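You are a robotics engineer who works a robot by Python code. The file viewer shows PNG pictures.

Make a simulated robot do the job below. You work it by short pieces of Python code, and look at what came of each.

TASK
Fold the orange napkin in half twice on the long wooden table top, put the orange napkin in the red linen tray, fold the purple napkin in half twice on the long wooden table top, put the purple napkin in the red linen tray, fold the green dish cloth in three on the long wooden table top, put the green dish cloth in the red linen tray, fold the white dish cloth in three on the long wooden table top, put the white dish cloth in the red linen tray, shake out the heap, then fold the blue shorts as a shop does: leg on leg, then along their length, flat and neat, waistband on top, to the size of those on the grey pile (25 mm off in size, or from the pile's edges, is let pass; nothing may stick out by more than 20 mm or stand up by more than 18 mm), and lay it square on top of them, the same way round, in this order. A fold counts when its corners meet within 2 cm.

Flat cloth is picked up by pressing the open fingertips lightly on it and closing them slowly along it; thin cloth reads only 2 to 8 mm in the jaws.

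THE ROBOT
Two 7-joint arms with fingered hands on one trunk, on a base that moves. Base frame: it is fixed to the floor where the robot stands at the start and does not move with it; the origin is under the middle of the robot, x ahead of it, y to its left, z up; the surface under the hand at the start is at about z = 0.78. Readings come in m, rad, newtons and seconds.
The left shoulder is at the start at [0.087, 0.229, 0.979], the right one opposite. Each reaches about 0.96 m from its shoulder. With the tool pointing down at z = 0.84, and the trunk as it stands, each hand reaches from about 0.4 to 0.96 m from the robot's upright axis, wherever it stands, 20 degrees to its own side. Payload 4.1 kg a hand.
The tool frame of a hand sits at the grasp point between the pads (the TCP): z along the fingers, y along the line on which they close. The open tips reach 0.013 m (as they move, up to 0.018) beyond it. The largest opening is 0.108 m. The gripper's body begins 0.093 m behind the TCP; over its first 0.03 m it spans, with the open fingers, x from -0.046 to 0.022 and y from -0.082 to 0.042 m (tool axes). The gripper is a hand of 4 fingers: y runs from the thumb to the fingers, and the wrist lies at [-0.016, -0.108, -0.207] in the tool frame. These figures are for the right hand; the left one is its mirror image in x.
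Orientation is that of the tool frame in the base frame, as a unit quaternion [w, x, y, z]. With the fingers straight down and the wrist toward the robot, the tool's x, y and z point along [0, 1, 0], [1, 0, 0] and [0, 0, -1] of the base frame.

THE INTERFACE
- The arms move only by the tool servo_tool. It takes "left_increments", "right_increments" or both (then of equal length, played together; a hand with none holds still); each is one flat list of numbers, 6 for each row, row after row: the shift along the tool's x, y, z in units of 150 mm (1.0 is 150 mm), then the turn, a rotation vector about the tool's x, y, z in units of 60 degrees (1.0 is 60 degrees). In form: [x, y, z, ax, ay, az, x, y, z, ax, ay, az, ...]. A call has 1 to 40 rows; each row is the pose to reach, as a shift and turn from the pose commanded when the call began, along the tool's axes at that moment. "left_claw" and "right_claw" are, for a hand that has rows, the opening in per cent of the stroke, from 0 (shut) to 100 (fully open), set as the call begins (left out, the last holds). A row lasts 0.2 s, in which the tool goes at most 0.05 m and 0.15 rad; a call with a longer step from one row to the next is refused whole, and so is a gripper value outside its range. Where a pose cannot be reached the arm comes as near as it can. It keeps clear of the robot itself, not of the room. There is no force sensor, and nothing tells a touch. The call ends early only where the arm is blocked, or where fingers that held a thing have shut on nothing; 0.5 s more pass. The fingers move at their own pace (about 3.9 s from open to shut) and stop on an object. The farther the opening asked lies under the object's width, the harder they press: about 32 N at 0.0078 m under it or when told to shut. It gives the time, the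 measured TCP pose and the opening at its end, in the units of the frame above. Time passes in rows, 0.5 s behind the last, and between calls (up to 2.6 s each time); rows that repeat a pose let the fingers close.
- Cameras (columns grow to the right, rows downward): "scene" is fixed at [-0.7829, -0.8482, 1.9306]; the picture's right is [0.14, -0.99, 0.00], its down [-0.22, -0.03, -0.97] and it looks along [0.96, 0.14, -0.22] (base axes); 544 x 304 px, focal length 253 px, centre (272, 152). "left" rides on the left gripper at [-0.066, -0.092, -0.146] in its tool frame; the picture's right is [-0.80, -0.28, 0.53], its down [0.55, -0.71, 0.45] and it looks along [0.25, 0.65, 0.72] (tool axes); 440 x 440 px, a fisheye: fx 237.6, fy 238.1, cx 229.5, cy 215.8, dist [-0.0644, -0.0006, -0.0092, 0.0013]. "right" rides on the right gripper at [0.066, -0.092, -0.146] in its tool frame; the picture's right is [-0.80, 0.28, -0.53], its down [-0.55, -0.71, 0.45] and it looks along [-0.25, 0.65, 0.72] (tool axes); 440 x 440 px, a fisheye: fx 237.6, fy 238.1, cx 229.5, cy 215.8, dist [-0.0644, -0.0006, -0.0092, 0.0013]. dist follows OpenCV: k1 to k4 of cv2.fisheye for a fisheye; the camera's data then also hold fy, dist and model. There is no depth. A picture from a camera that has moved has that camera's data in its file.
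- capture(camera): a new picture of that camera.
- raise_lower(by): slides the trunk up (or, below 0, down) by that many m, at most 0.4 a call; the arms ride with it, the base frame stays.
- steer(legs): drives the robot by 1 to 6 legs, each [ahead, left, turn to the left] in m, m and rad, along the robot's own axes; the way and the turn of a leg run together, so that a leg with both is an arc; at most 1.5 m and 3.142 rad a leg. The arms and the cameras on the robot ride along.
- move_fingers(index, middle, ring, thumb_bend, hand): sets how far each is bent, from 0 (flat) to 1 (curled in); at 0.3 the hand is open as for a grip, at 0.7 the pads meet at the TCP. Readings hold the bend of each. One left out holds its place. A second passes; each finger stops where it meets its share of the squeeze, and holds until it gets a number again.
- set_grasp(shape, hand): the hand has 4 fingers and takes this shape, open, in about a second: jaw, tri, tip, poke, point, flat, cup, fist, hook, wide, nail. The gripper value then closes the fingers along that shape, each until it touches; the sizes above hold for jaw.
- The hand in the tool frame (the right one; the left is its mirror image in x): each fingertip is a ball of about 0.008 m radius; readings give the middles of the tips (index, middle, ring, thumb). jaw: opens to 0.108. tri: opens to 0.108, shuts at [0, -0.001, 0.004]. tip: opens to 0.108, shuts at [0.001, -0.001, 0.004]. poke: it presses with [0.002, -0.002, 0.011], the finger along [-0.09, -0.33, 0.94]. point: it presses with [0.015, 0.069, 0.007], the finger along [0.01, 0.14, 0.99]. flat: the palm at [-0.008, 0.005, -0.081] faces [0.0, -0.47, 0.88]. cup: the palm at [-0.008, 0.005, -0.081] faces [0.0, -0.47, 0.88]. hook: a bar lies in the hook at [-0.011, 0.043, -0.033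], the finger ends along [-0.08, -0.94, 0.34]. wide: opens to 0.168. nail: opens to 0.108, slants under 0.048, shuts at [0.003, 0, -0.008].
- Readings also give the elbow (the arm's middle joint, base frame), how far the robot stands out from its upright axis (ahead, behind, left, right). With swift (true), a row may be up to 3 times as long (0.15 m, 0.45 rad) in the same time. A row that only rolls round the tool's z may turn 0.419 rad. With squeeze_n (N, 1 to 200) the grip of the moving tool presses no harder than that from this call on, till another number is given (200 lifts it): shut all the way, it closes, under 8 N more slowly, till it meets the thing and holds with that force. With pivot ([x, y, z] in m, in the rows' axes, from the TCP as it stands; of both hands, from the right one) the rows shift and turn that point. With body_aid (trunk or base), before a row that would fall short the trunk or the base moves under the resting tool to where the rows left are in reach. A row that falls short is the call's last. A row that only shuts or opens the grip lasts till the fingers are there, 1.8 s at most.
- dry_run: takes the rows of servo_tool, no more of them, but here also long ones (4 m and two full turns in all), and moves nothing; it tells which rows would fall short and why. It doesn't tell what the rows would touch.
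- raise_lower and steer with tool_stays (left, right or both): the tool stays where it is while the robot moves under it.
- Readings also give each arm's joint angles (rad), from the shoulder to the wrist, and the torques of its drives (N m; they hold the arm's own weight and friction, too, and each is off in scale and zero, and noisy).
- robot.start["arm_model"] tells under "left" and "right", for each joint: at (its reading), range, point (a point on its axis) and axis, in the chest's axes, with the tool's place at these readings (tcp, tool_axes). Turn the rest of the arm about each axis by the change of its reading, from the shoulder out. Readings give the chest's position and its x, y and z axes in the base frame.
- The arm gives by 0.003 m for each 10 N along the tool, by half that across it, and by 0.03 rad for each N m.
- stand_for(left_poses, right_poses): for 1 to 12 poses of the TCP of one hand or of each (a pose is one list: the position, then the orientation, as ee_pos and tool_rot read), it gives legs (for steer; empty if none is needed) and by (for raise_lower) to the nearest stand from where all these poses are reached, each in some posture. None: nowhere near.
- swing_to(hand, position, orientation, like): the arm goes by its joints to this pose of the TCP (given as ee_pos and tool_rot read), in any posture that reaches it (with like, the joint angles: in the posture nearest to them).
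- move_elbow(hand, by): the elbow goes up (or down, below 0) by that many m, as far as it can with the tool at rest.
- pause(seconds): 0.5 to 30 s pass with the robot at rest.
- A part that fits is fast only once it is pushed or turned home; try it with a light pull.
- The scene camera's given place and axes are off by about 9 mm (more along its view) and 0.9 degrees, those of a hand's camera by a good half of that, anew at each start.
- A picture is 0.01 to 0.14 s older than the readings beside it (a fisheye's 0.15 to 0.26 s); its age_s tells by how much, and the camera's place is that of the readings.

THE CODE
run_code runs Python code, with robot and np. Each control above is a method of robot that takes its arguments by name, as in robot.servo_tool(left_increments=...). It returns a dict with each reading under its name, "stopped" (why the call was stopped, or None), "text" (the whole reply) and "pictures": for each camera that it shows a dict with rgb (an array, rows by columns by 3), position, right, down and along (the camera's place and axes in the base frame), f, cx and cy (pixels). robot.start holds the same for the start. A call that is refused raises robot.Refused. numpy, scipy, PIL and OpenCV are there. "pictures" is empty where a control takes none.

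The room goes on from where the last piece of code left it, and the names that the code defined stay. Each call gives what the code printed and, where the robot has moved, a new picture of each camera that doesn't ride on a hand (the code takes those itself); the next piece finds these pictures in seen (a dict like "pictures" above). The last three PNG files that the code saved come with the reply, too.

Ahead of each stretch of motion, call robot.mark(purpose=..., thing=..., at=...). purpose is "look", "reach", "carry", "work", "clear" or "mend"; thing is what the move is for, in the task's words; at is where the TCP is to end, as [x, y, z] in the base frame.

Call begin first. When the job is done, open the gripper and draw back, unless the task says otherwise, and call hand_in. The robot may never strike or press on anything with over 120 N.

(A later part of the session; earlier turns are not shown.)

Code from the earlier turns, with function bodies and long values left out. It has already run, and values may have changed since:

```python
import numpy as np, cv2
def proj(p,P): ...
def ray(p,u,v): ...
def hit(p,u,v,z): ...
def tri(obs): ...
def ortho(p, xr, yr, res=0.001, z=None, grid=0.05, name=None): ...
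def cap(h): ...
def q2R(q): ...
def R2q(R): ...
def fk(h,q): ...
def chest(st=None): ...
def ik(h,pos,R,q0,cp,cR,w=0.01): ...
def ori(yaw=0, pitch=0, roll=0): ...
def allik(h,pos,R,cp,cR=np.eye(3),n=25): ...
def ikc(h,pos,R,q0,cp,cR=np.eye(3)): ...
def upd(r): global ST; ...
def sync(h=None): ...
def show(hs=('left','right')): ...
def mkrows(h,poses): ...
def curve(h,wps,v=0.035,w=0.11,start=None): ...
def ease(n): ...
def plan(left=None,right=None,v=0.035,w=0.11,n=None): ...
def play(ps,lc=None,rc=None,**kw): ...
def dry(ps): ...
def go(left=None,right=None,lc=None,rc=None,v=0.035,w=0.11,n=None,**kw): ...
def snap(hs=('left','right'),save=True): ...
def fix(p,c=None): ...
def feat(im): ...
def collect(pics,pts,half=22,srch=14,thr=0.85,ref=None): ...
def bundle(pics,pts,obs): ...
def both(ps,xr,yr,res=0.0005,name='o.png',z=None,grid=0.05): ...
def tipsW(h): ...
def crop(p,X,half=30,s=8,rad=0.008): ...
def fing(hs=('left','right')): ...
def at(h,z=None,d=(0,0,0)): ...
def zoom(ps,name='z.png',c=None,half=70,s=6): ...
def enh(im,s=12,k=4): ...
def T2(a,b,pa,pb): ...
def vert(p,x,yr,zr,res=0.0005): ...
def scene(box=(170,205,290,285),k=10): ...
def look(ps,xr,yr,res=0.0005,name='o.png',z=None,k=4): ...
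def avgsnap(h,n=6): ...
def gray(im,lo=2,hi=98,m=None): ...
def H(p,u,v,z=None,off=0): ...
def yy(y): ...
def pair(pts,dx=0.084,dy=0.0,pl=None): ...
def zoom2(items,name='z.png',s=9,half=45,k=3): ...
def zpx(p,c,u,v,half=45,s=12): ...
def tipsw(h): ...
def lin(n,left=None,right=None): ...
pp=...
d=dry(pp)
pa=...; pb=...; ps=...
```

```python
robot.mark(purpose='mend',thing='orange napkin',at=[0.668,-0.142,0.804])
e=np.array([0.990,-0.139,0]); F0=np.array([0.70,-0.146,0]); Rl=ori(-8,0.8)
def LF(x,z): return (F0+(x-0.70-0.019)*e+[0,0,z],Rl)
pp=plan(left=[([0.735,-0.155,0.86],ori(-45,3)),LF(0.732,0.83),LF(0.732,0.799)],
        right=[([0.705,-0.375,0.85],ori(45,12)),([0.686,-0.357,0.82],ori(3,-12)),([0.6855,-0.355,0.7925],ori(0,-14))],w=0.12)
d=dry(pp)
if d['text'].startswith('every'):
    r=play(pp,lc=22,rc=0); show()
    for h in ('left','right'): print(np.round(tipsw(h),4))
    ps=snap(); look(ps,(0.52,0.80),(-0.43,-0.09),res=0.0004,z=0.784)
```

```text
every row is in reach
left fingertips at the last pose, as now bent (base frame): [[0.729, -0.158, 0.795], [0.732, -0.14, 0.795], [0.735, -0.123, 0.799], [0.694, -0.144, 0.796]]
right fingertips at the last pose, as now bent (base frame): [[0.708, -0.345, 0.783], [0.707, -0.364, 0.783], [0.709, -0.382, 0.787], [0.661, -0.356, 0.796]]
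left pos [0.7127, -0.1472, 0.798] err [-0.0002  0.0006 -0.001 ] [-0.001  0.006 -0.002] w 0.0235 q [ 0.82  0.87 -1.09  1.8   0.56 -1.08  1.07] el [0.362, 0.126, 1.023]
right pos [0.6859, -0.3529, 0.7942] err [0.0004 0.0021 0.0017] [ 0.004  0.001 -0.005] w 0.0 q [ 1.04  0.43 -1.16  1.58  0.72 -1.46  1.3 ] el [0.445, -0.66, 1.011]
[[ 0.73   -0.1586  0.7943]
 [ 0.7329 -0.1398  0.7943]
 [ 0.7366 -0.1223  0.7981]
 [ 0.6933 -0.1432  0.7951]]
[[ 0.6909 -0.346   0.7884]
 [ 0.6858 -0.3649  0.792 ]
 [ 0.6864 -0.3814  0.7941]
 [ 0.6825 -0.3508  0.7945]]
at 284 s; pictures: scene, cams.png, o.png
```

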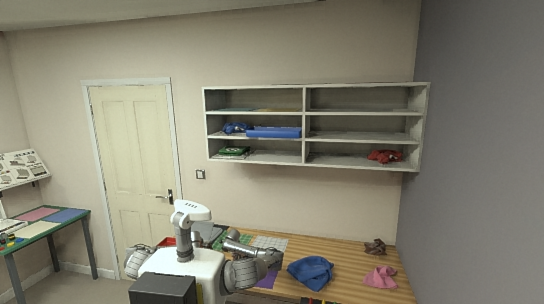

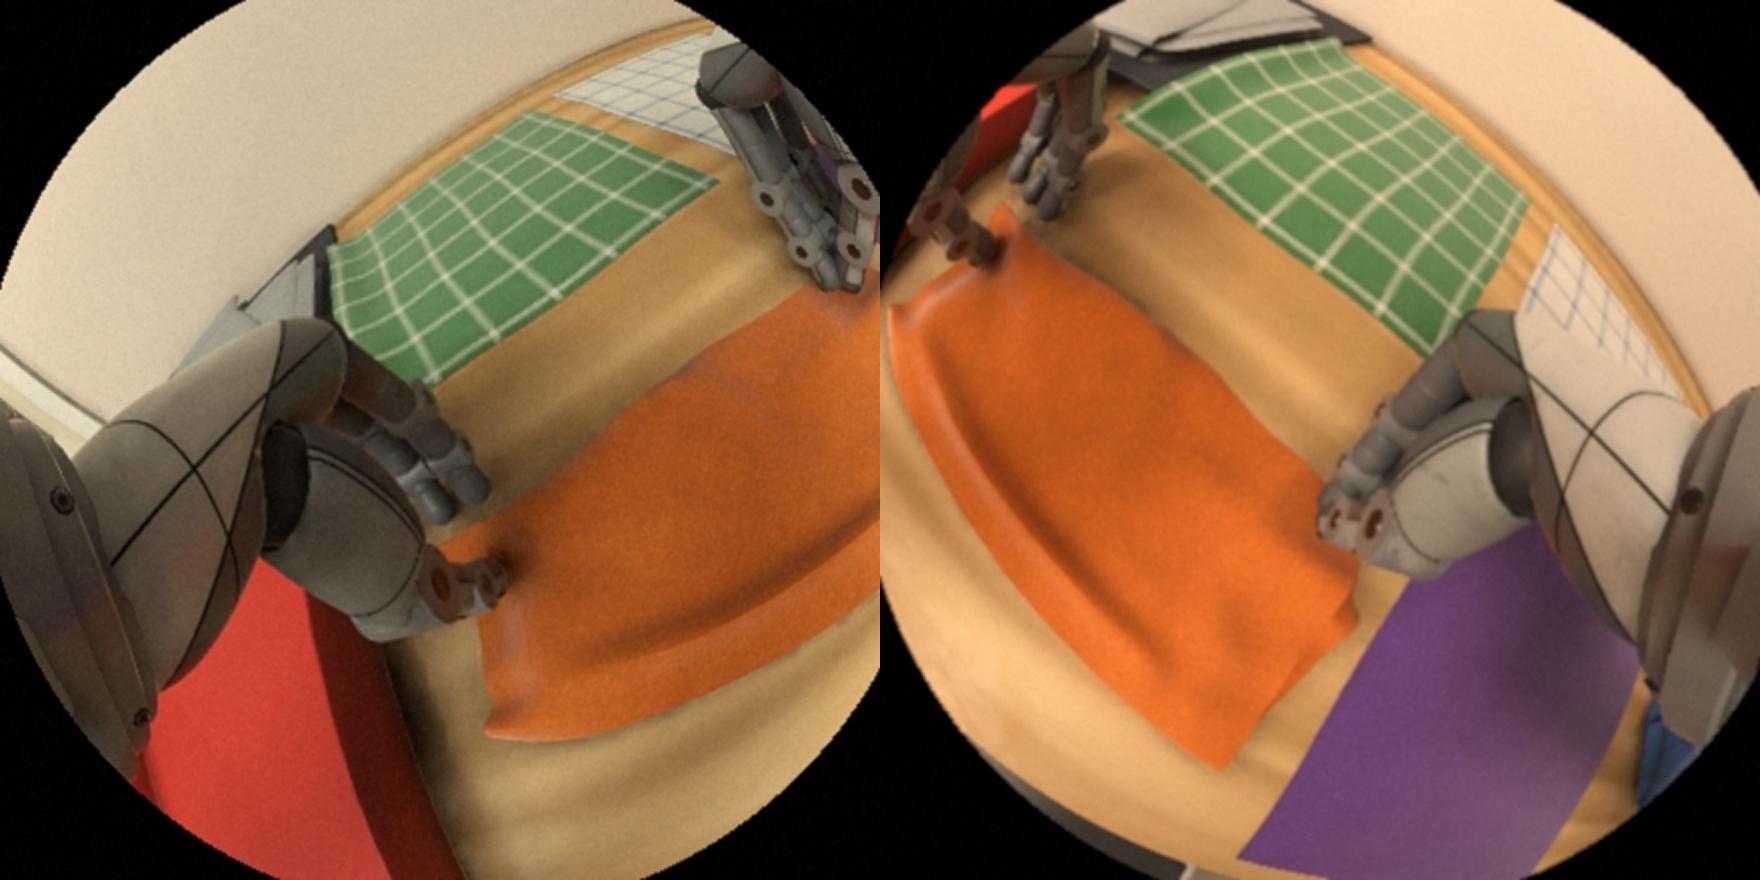

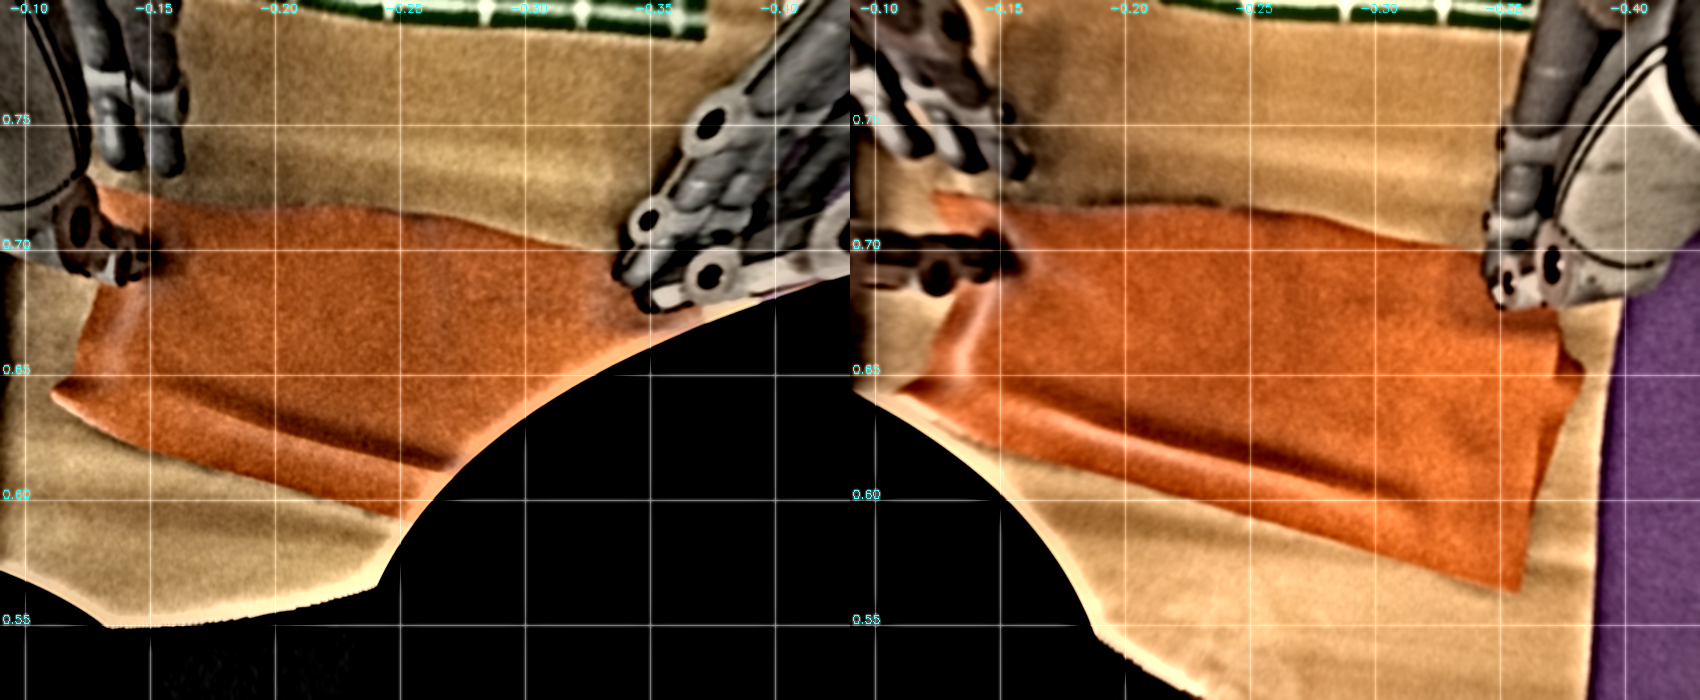

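```python
Rl2=ori(-8,-10)
def LF2(x,zc): return (F0+(x-0.70-0.018)*e+[0,0,zc+0.0073],Rl2)
r=go(left=[LF2(0.724,0.794),LF2(0.710,0.7955),LF2(0.697,0.799),LF2(0.686,0.7995)],v=0.01,w=0.08); show(['left'])
print(np.round(tipsw('left'),4))
ps=snap(); pa=avgsnap('left'); pb=avgsnap('right')
zoom2([(pa,(0.68,-0.15,0.795)),(pb,(0.68,-0.15,0.795))],half=45,s=9,k=4)
```

```text
left pos [0.6681, -0.1413, 0.807] err [-0.0002  0.0003  0.0002] [-0.001  0.006  0.005] w 0.0235 q [ 0.88  0.92 -1.1   1.89  0.79 -1.22  1.05] el [0.366, 0.136, 1.048]
[[ 0.6845 -0.1524  0.7998]
 [ 0.6872 -0.1336  0.7999]
 [ 0.6916 -0.1162  0.8033]
 [ 0.6485 -0.1374  0.8079]]
at 286 s; pictures: scene, cams.png, z.png
```

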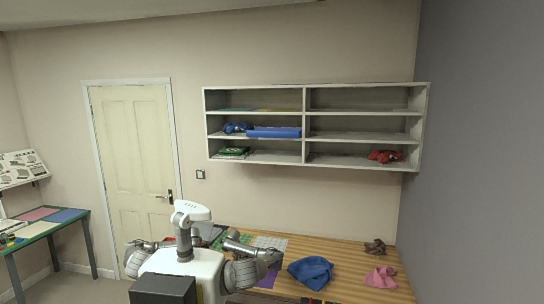

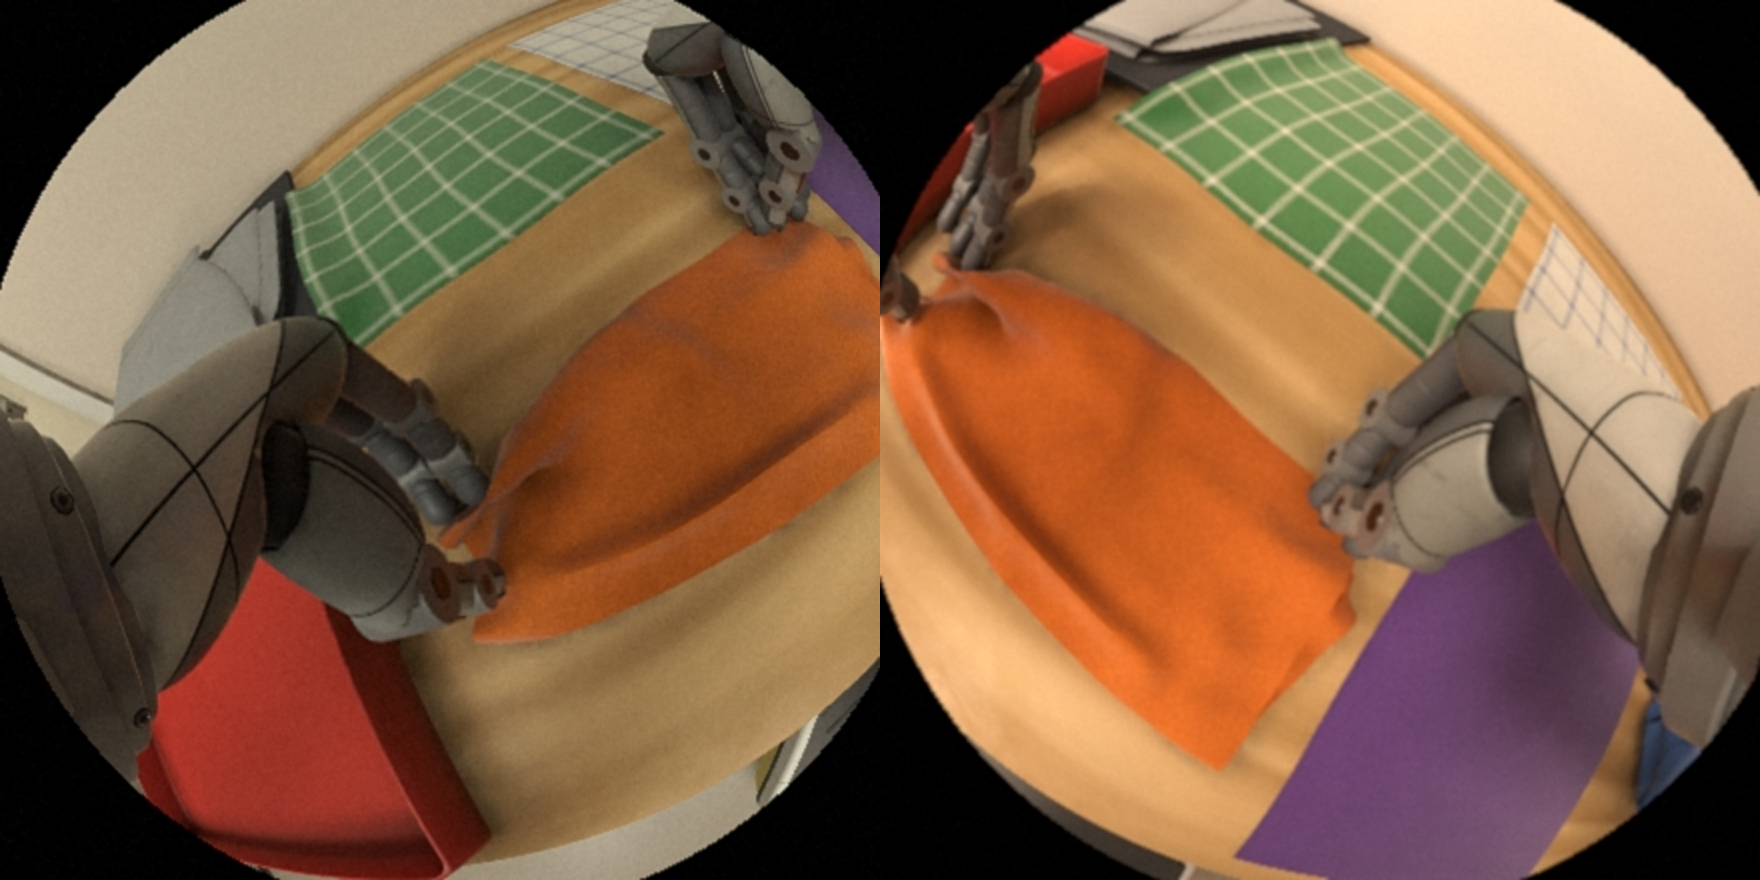

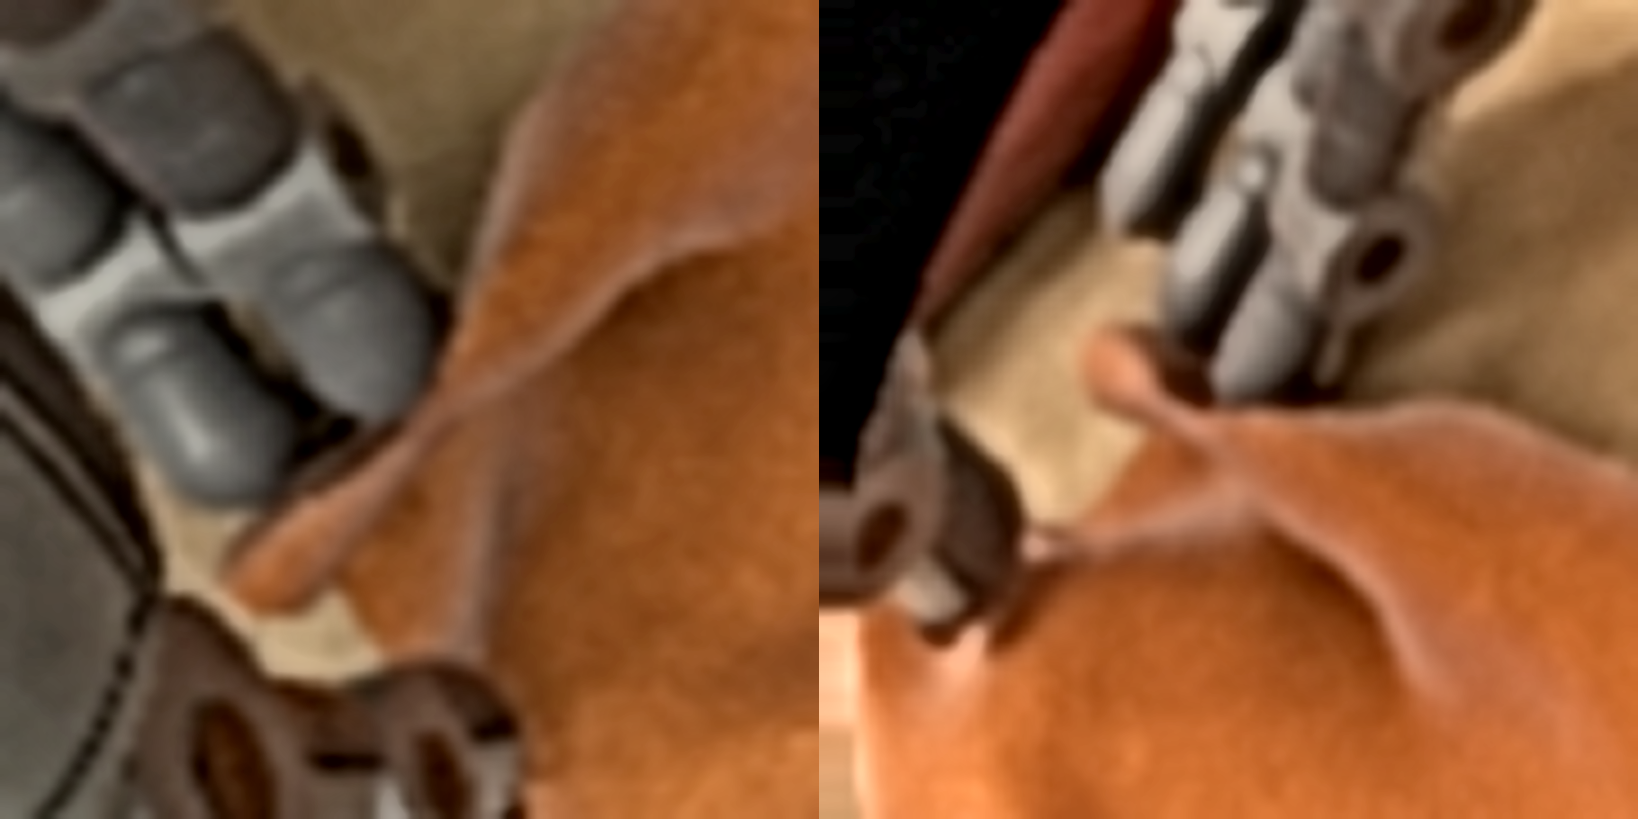

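```python
T2(ps[0],ps[1],(445,541),(940,260))
T2(ps[0],ps[1],(490,503),(962,277))
H(ps[0],474,638,z=0.789)
look([pa,pb],(0.58,0.76),(-0.26,-0.08),res=0.00025,z=0.784)
```

```text
[ 0.677 -0.127  0.792] 0.0004
[ 0.676 -0.154  0.798] 0.0004
[ 0.6352 -0.1137  0.789 ]
at 286 s; pictures: o.png
```

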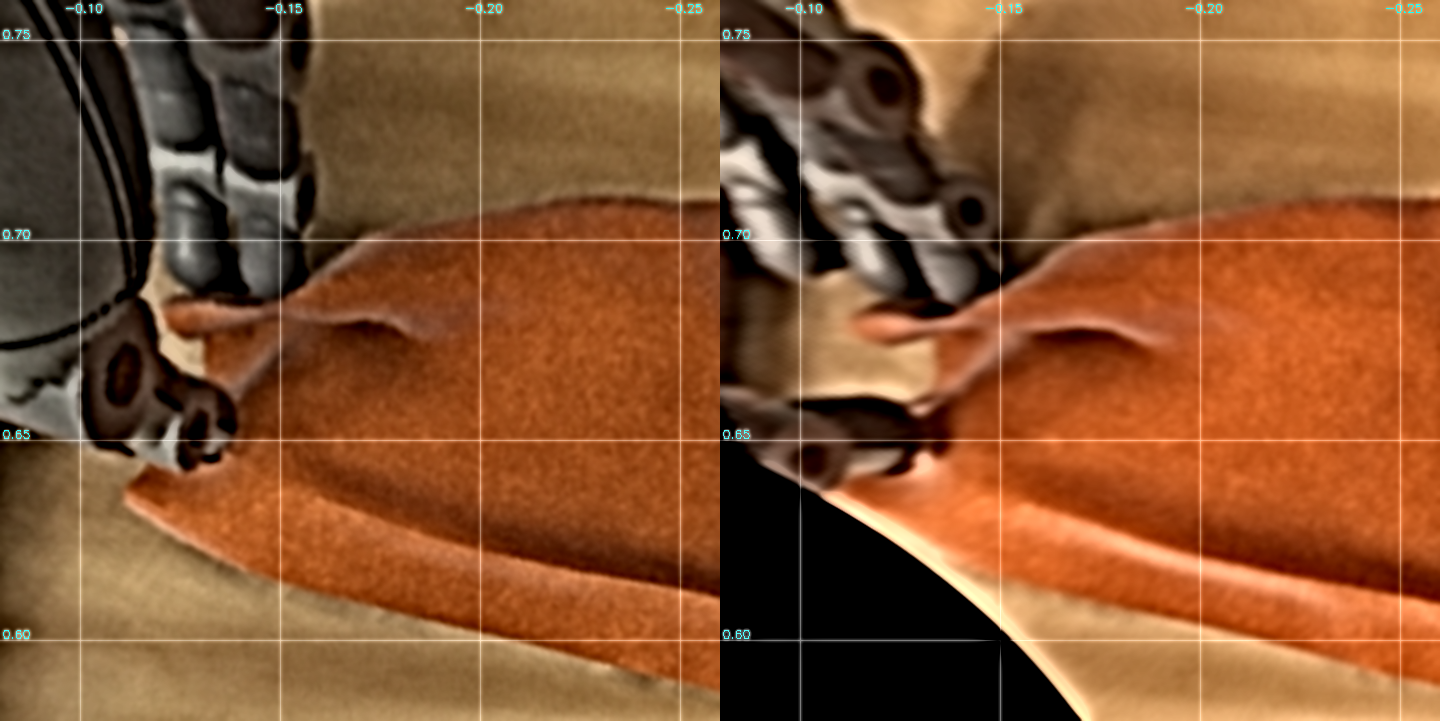

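```python
Rl3=ori(-8,3)
def LF3(x,z): return (F0+(x-0.70-0.019)*e+[0,0,z],Rl3)
r=go(left=[LF2(0.676,0.799),LF3(0.674,0.7925)],v=0.008,w=0.08); show(['left'])
print(np.round(tipsw('left'),4))
ps=snap(); pa=avgsnap('left'); pb=avgsnap('right')
zoom2([(pa,(0.67,-0.15,0.79)),(pb,(0.67,-0.15,0.79))],half=45,s=9,k=4)
```

```text
left pos [0.6551, -0.1401, 0.7944] err [-0.0004 -0.0004  0.0019] [-0.005  0.002  0.001] w 0.0238 q [ 0.72  0.96 -1.1   2.    0.41 -1.1   1.19] el [0.324, 0.157, 1.016]
[[ 0.6726 -0.1514  0.7915]
 [ 0.6754 -0.1327  0.7915]
 [ 0.679  -0.1152  0.7953]
 [ 0.6358 -0.1362  0.7907]]
at 288 s; pictures: scene, cams.png, z.png
```

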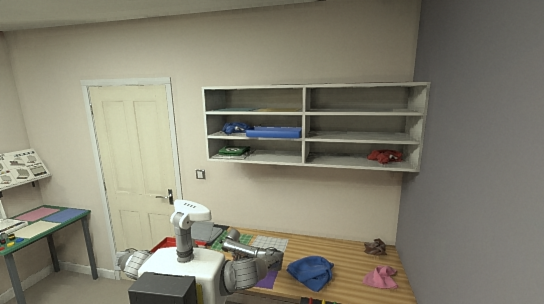

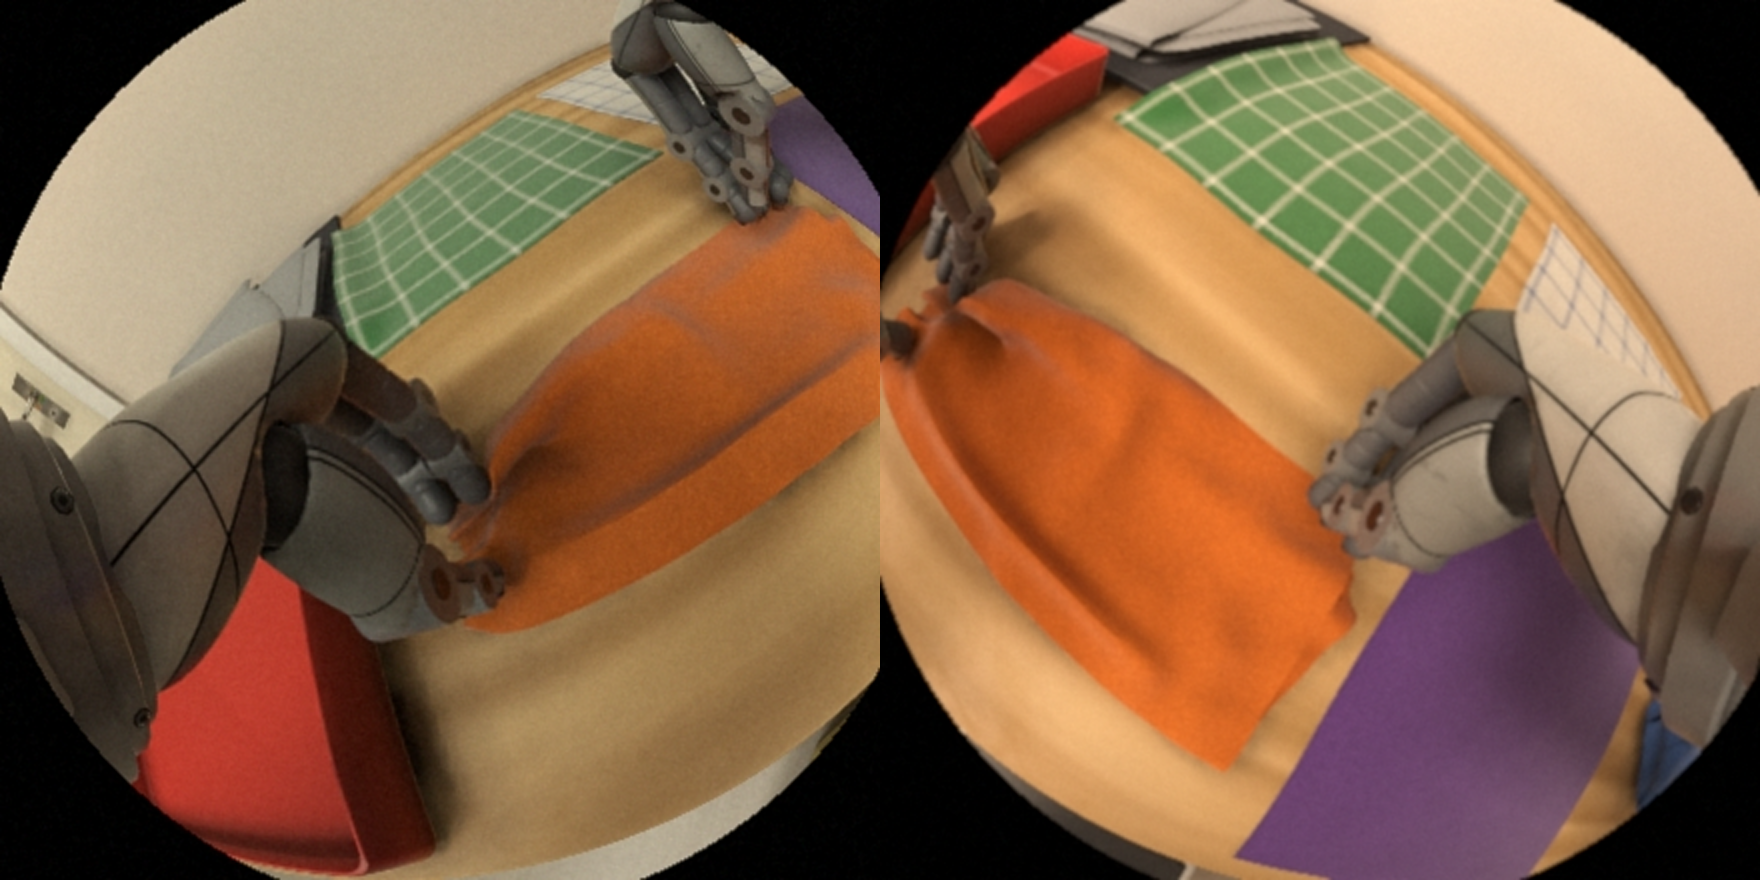

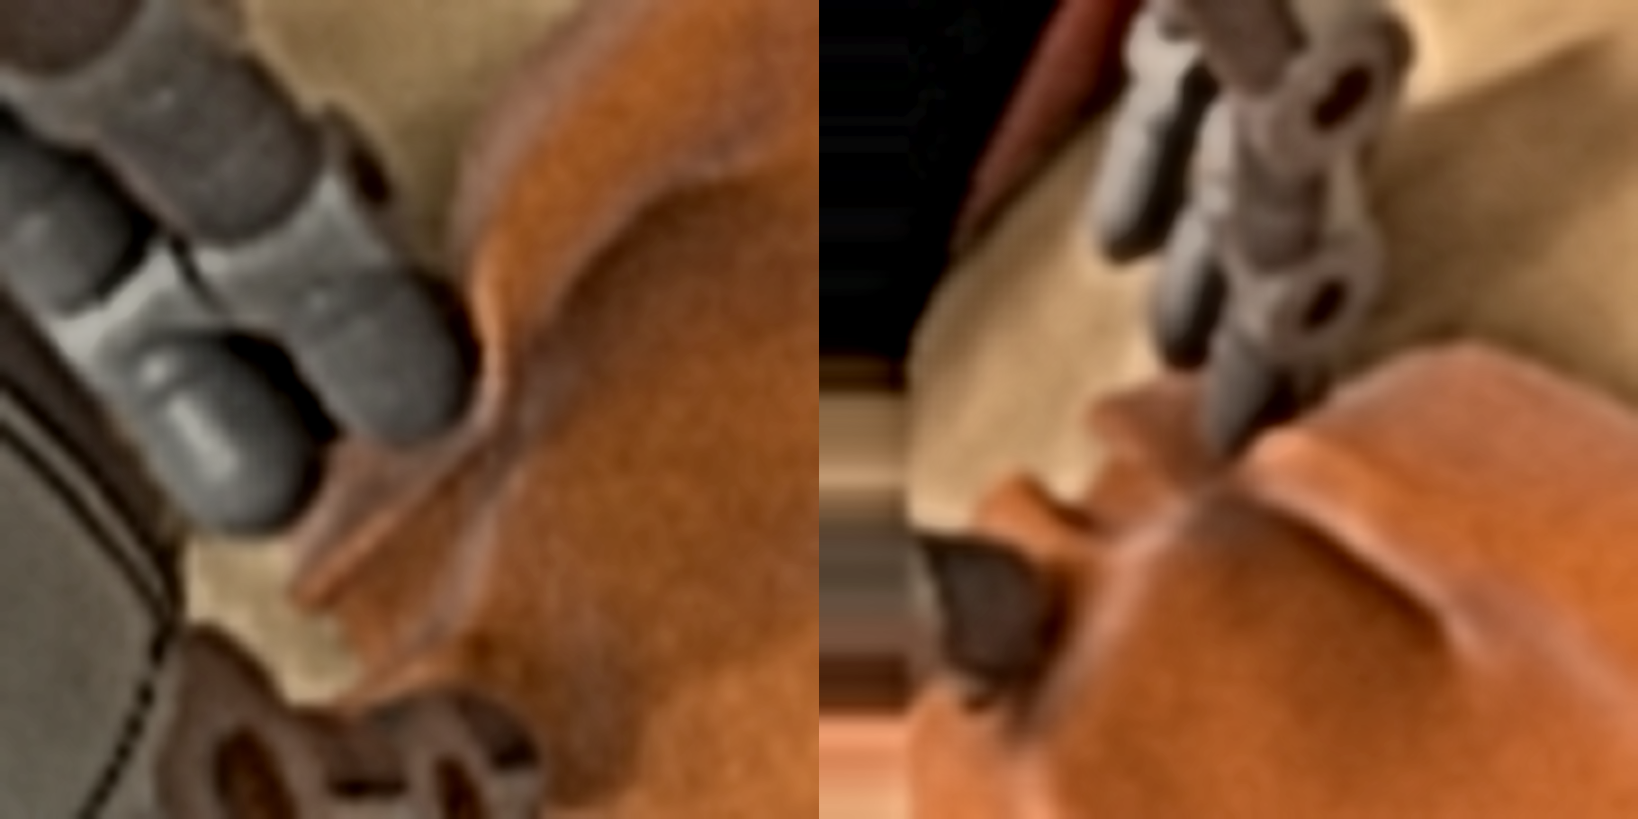

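```python
r=play(lin(8,left=(at('left',0.7905,0.0225*e),ori(-8,0.8))),lc=62,squeeze_n=200); show(['left']); fing(['left'])
print(np.round(tipsw('left'),4))
ps=snap(); pa=avgsnap('left'); pb=avgsnap('right')
zoom2([(pa,(0.69,-0.15,0.79)),(pb,(0.69,-0.15,0.79))],half=55,s=7,k=4)
```

```text
left pos [0.6776, -0.1425, 0.792] err [-0.0001  0.0004  0.0015] [0.001 0.005 0.002] w 0.0252 q [ 0.77  0.92 -1.11  1.91  0.5  -1.1   1.14] el [0.343, 0.144, 1.021]
left w 0.0252 bend [0.69, 0.65, 0.65, 0.59] tips [[-0.0075, 0.0131, 0.0032], [0.0101, 0.0162, 0.0029], [0.028, 0.014, 0.0], [0.0003, -0.0165, 0.0008]] tq [17.69, 8.58, 7.68, 4.42, -0.76, 0.23, 0.09]
[[ 0.6896 -0.1517  0.7889]
 [ 0.6951 -0.1347  0.7892]
 [ 0.6953 -0.1167  0.7921]
 [ 0.6613 -0.1399  0.7911]]
at 293 s; pictures: scene, cams.png, z.png
```

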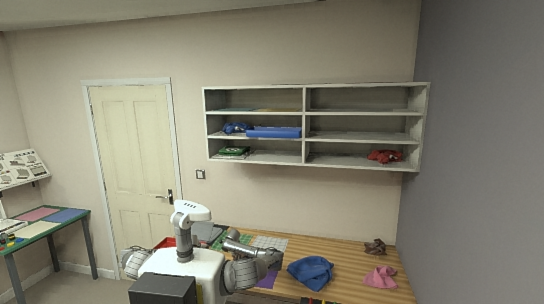

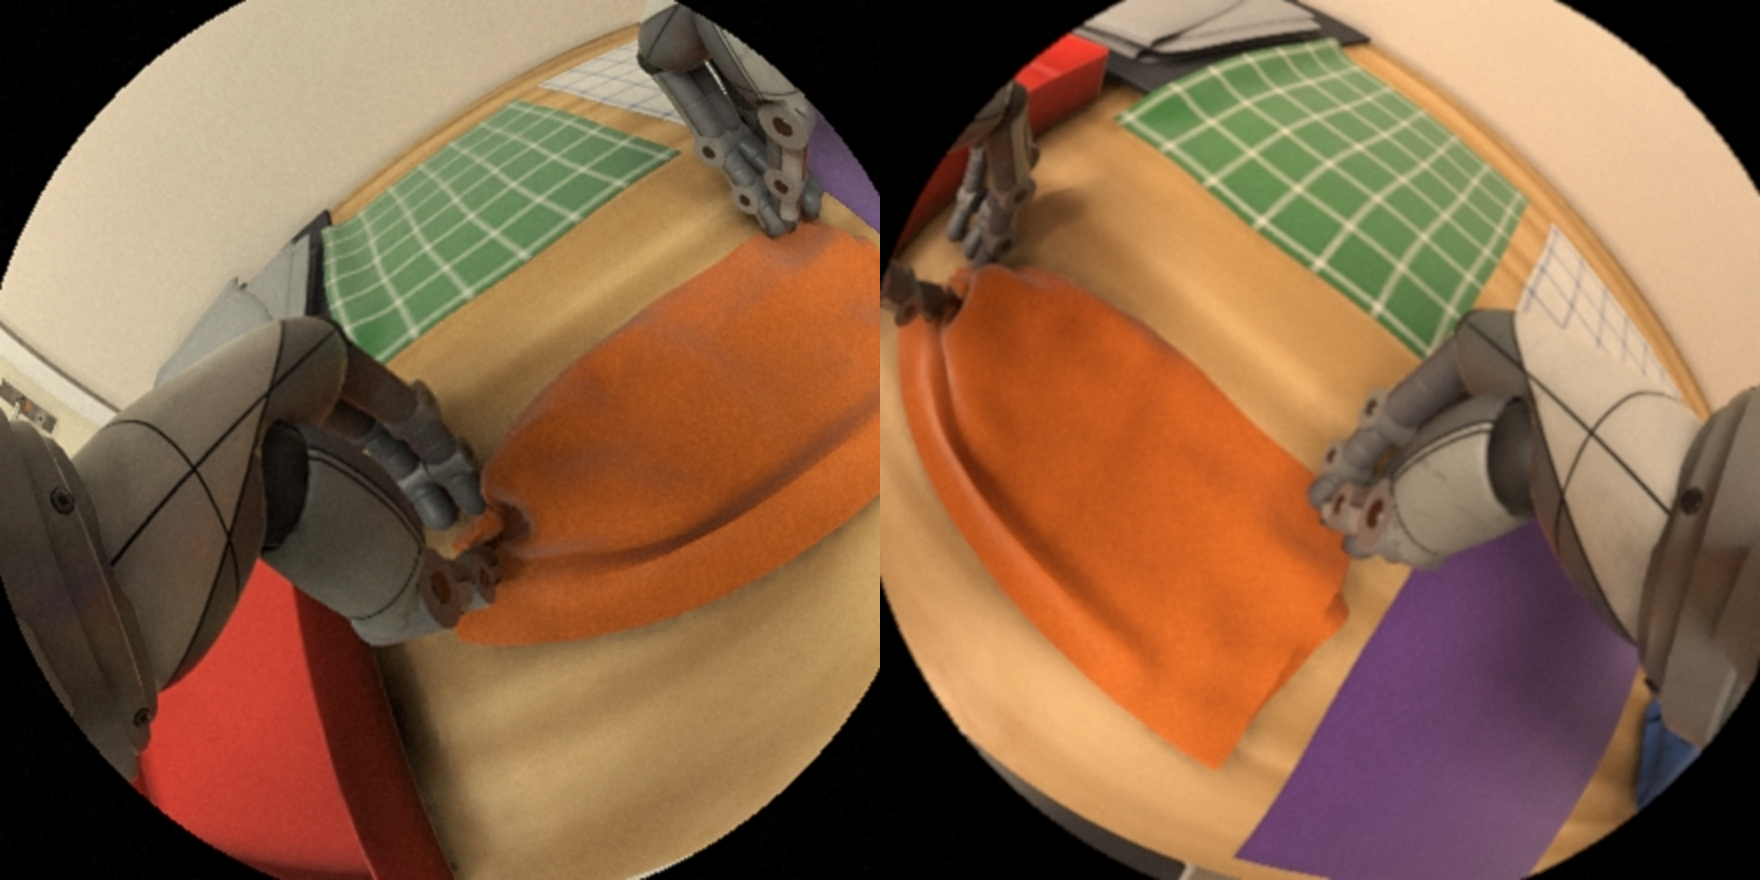

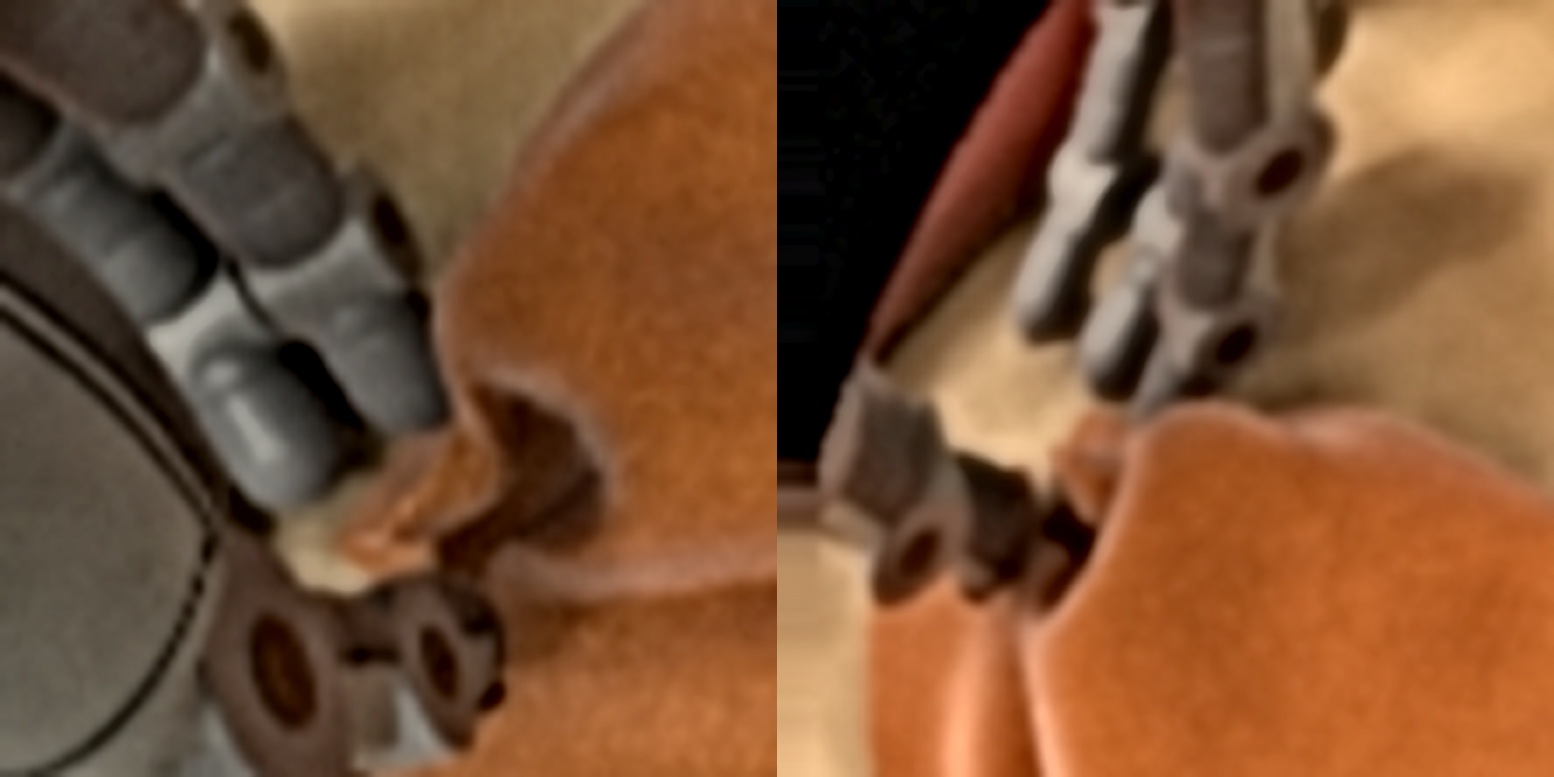

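```python
r=play(lin(2,left=at('left',0.7935)),lc=63); fing(['left']); show(['left'])
r=play(lin(4,left=at('left')),lc=63); fing(['left']); show(['left'])
print(np.round(tipsw('left'),4)); print(r['text'][:1500])
ps=snap(); pa=avgsnap('left'); pb=avgsnap('right')
zoom2([(pa,(0.69,-0.15,0.79)),(pb,(0.69,-0.15,0.79))],half=55,s=7,k=4)
```

```text
left w 0.0724 bend [0.41, 0.45, 0.46, 0.42] tips [[-0.0085, 0.0485, 0.0032], [0.0096, 0.0413, 0.004], [0.0284, 0.0396, 0.0019], [0.0049, -0.0466, 0.0023]] tq [19.0, 8.72, 9.36, 5.0, -1.47, 0.4, 0.13]
left pos [0.6772, -0.1424, 0.7934] err [-0.0005  0.0005 -0.0001] [0.    0.007 0.002] w 0.0724 q [ 0.78  0.92 -1.1   1.92  0.51 -1.11  1.14] el [0.343, 0.144, 1.022]
left w 0.0371 bend [0.57, 0.58, 0.61, 0.56] tips [[-0.0074, 0.0263, 0.0034], [0.0102, 0.0238, 0.0039], [0.0277, 0.0191, 0.0004], [0.0009, -0.0279, 0.0025]] tq [20.19, 8.65, 9.04, 4.31, -1.22, 0.31, -0.01]
left pos [0.6771, -0.1425, 0.7939] err [-0.0006  0.0004  0.0004] [0.    0.007 0.002] w 0.0371 q [ 0.78  0.92 -1.1   1.92  0.51 -1.11  1.14] el [0.343, 0.144, 1.022]
[[ 0.7022 -0.1534  0.7907]
 [ 0.7021 -0.1357  0.7902]
 [ 0.6998 -0.1177  0.7936]
 [ 0.6496 -0.1378  0.7912]]
t: 296.9
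left_ee_pos: [0.6771, -0.1425, 0.7939]
left_tool_rot: [0.003, 0.754, 0.657, 0.002]
left_grip_width: 0.0371
left_shape: jaw
left_bend: [0.57, 0.58, 0.61, 0.56]
left_fingertips: [[-0.0074, 0.0263, 0.0034], [0.0102, 0.0238, 0.0039], [0.0277, 0.0191, 0.0004], [0.0009, -0.0279, 0.0025]]
left_joint angles: [0.775, 0.925, -1.105, 1.918, 0.506, -1.108, 1.138]
left_joint torques: [20.19, 8.65, 9.04, 4.31, -1.22, 0.31, -0.01]
left_elbow: [0.343, 0.144, 1.022]
right_ee_pos: [0.6861, -0.3537, 0.7956]
right_tool_rot: [-0.087, 0.703, 0.701, -0.084]
right_grip_width: 0.0
right_shape: jaw
right_bend: [0.68, 0.74, 0.72, 0.73]
right_fingertips: [[0.0094, 0.0079, 0.0047], [-0.0096, -0.0067, -0.0012], [-0.0285, 0.0006, -0.0002], [0.0025, 0.0036, -0.0004]]
right_joint angles: [1.04, 0.428, -1.159, 1.58, 0.723, -1.459, 1.299]
right_joint torques: [23.75, 2.18, 7.91, 7.35, -1.21, 0.15, -0.14]
right_elbow: [0.445, -0.661, 1.011]
left joints allow a turn about the tool's z of: [3.84, -1.222]
trunk travel left (down, up): [-0.677, 0.263]
robot x, y, heading: [0.0193, -0.3516, 0.002]
stands out: [0.73, 0.29, 0.57, 0.38]
chest position: [0.0234, -0.3505, 1.1702]
chest axes: [[1.0, 0.0002, -0.0036], [-0.0002, 1.0, -0.0008], [0.0036, 0.0008, 1.0]]
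at 299 s; pictures: scene, cams.png, z.png
```

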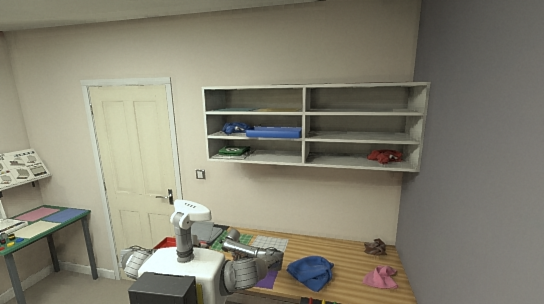

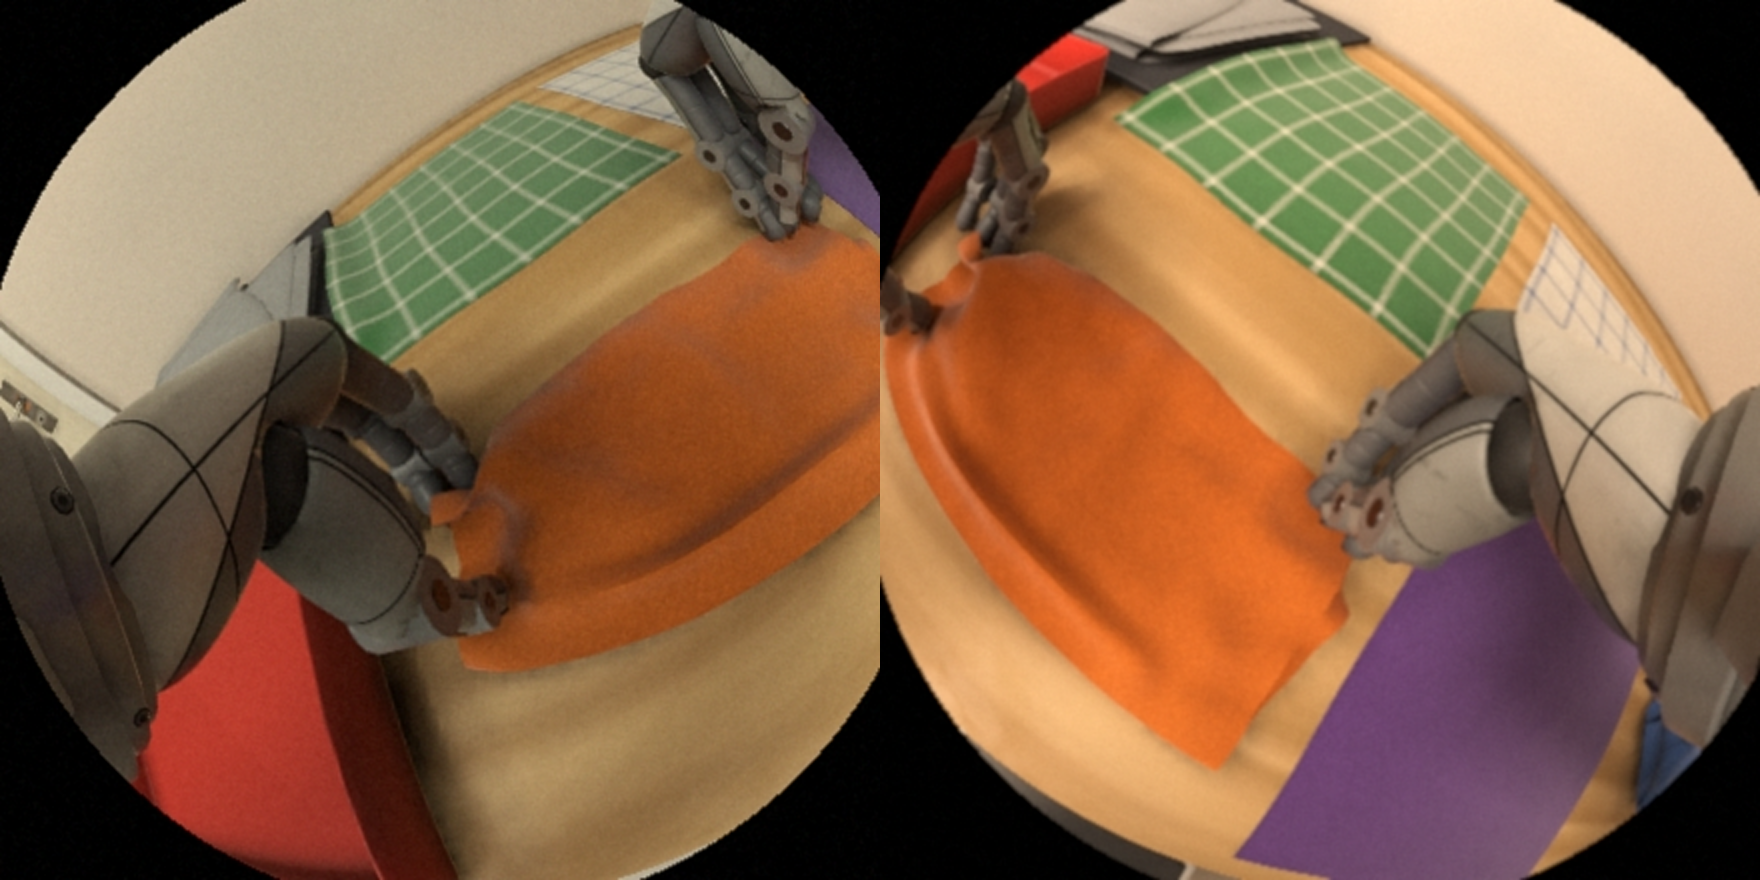

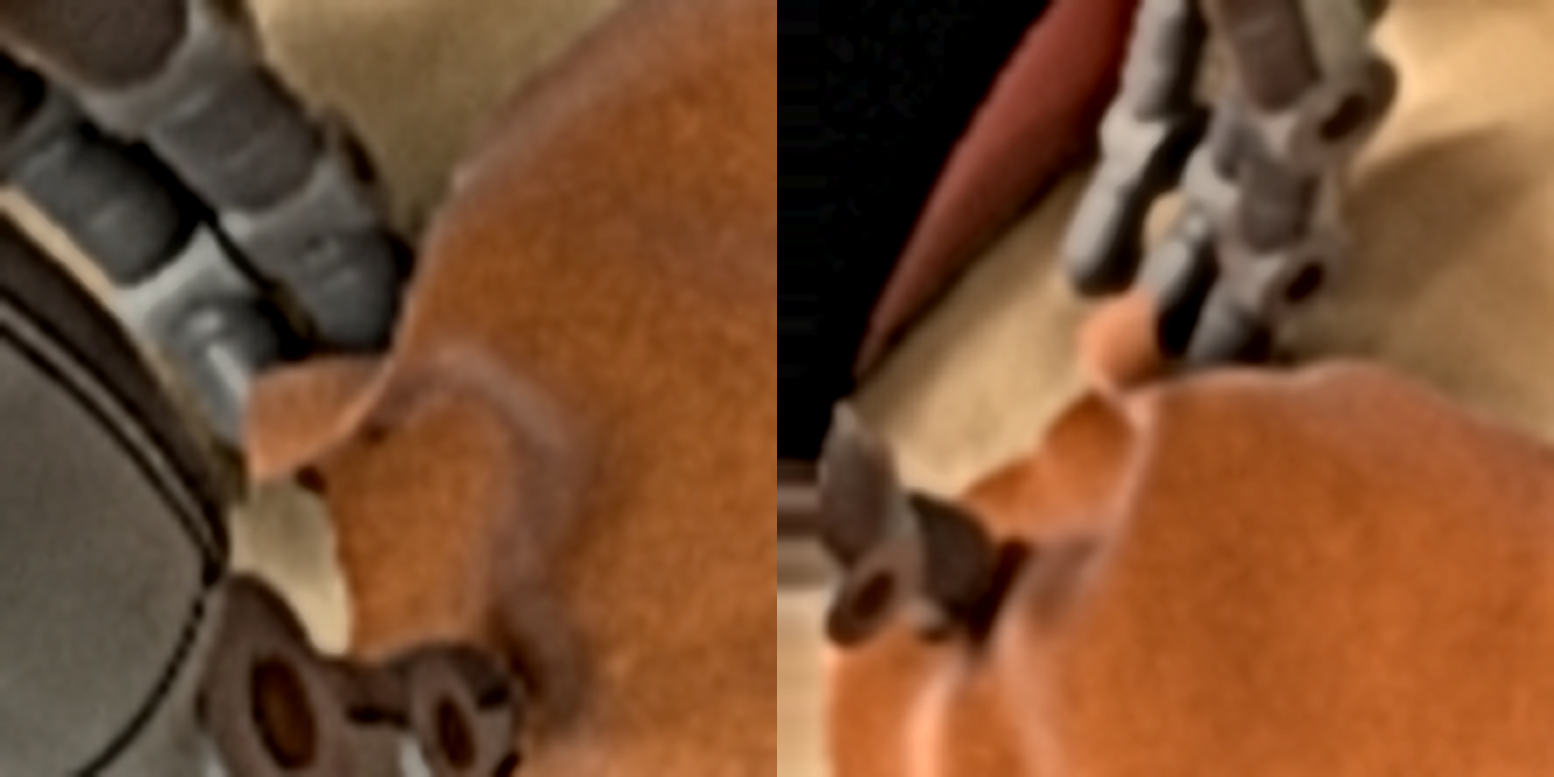

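```python
p1=lin(9,left=at('left',0.7915,0.026*e))['left']; pe=p1[-1]
p1+=[(pe[0]+[0,0,dz],pe[1]) for dz in (0.006,0.016,0.028,0.036)]
r=play({'left':p1},lc=100); fing(['left']); show(['left'])
ps=snap(); pa=avgsnap('left'); pb=avgsnap('right')
look([pa,pb],(0.52,0.80),(-0.43,-0.09),res=0.0004,z=0.784)
```

```text
left w 0.1064 bend [0.3, 0.3, 0.3, 0.29] tips [[-0.0093, 0.0614, 0.0039], [0.0103, 0.0614, 0.0038], [0.0281, 0.0626, 0.0011], [0.0089, -0.0619, 0.0029]] tq [21.62, 7.63, 10.53, 4.35, -1.34, 0.55, 0.02]
left pos [0.7032, -0.1464, 0.8276] err [-0.0003  0.0001  0.0001] [0.    0.007 0.002] w 0.1064 q [ 0.86  0.92 -1.1   1.88  0.6  -1.13  1.11] el [0.364, 0.137, 1.044]
at 307 s; pictures: scene, cams.png, o.png
```

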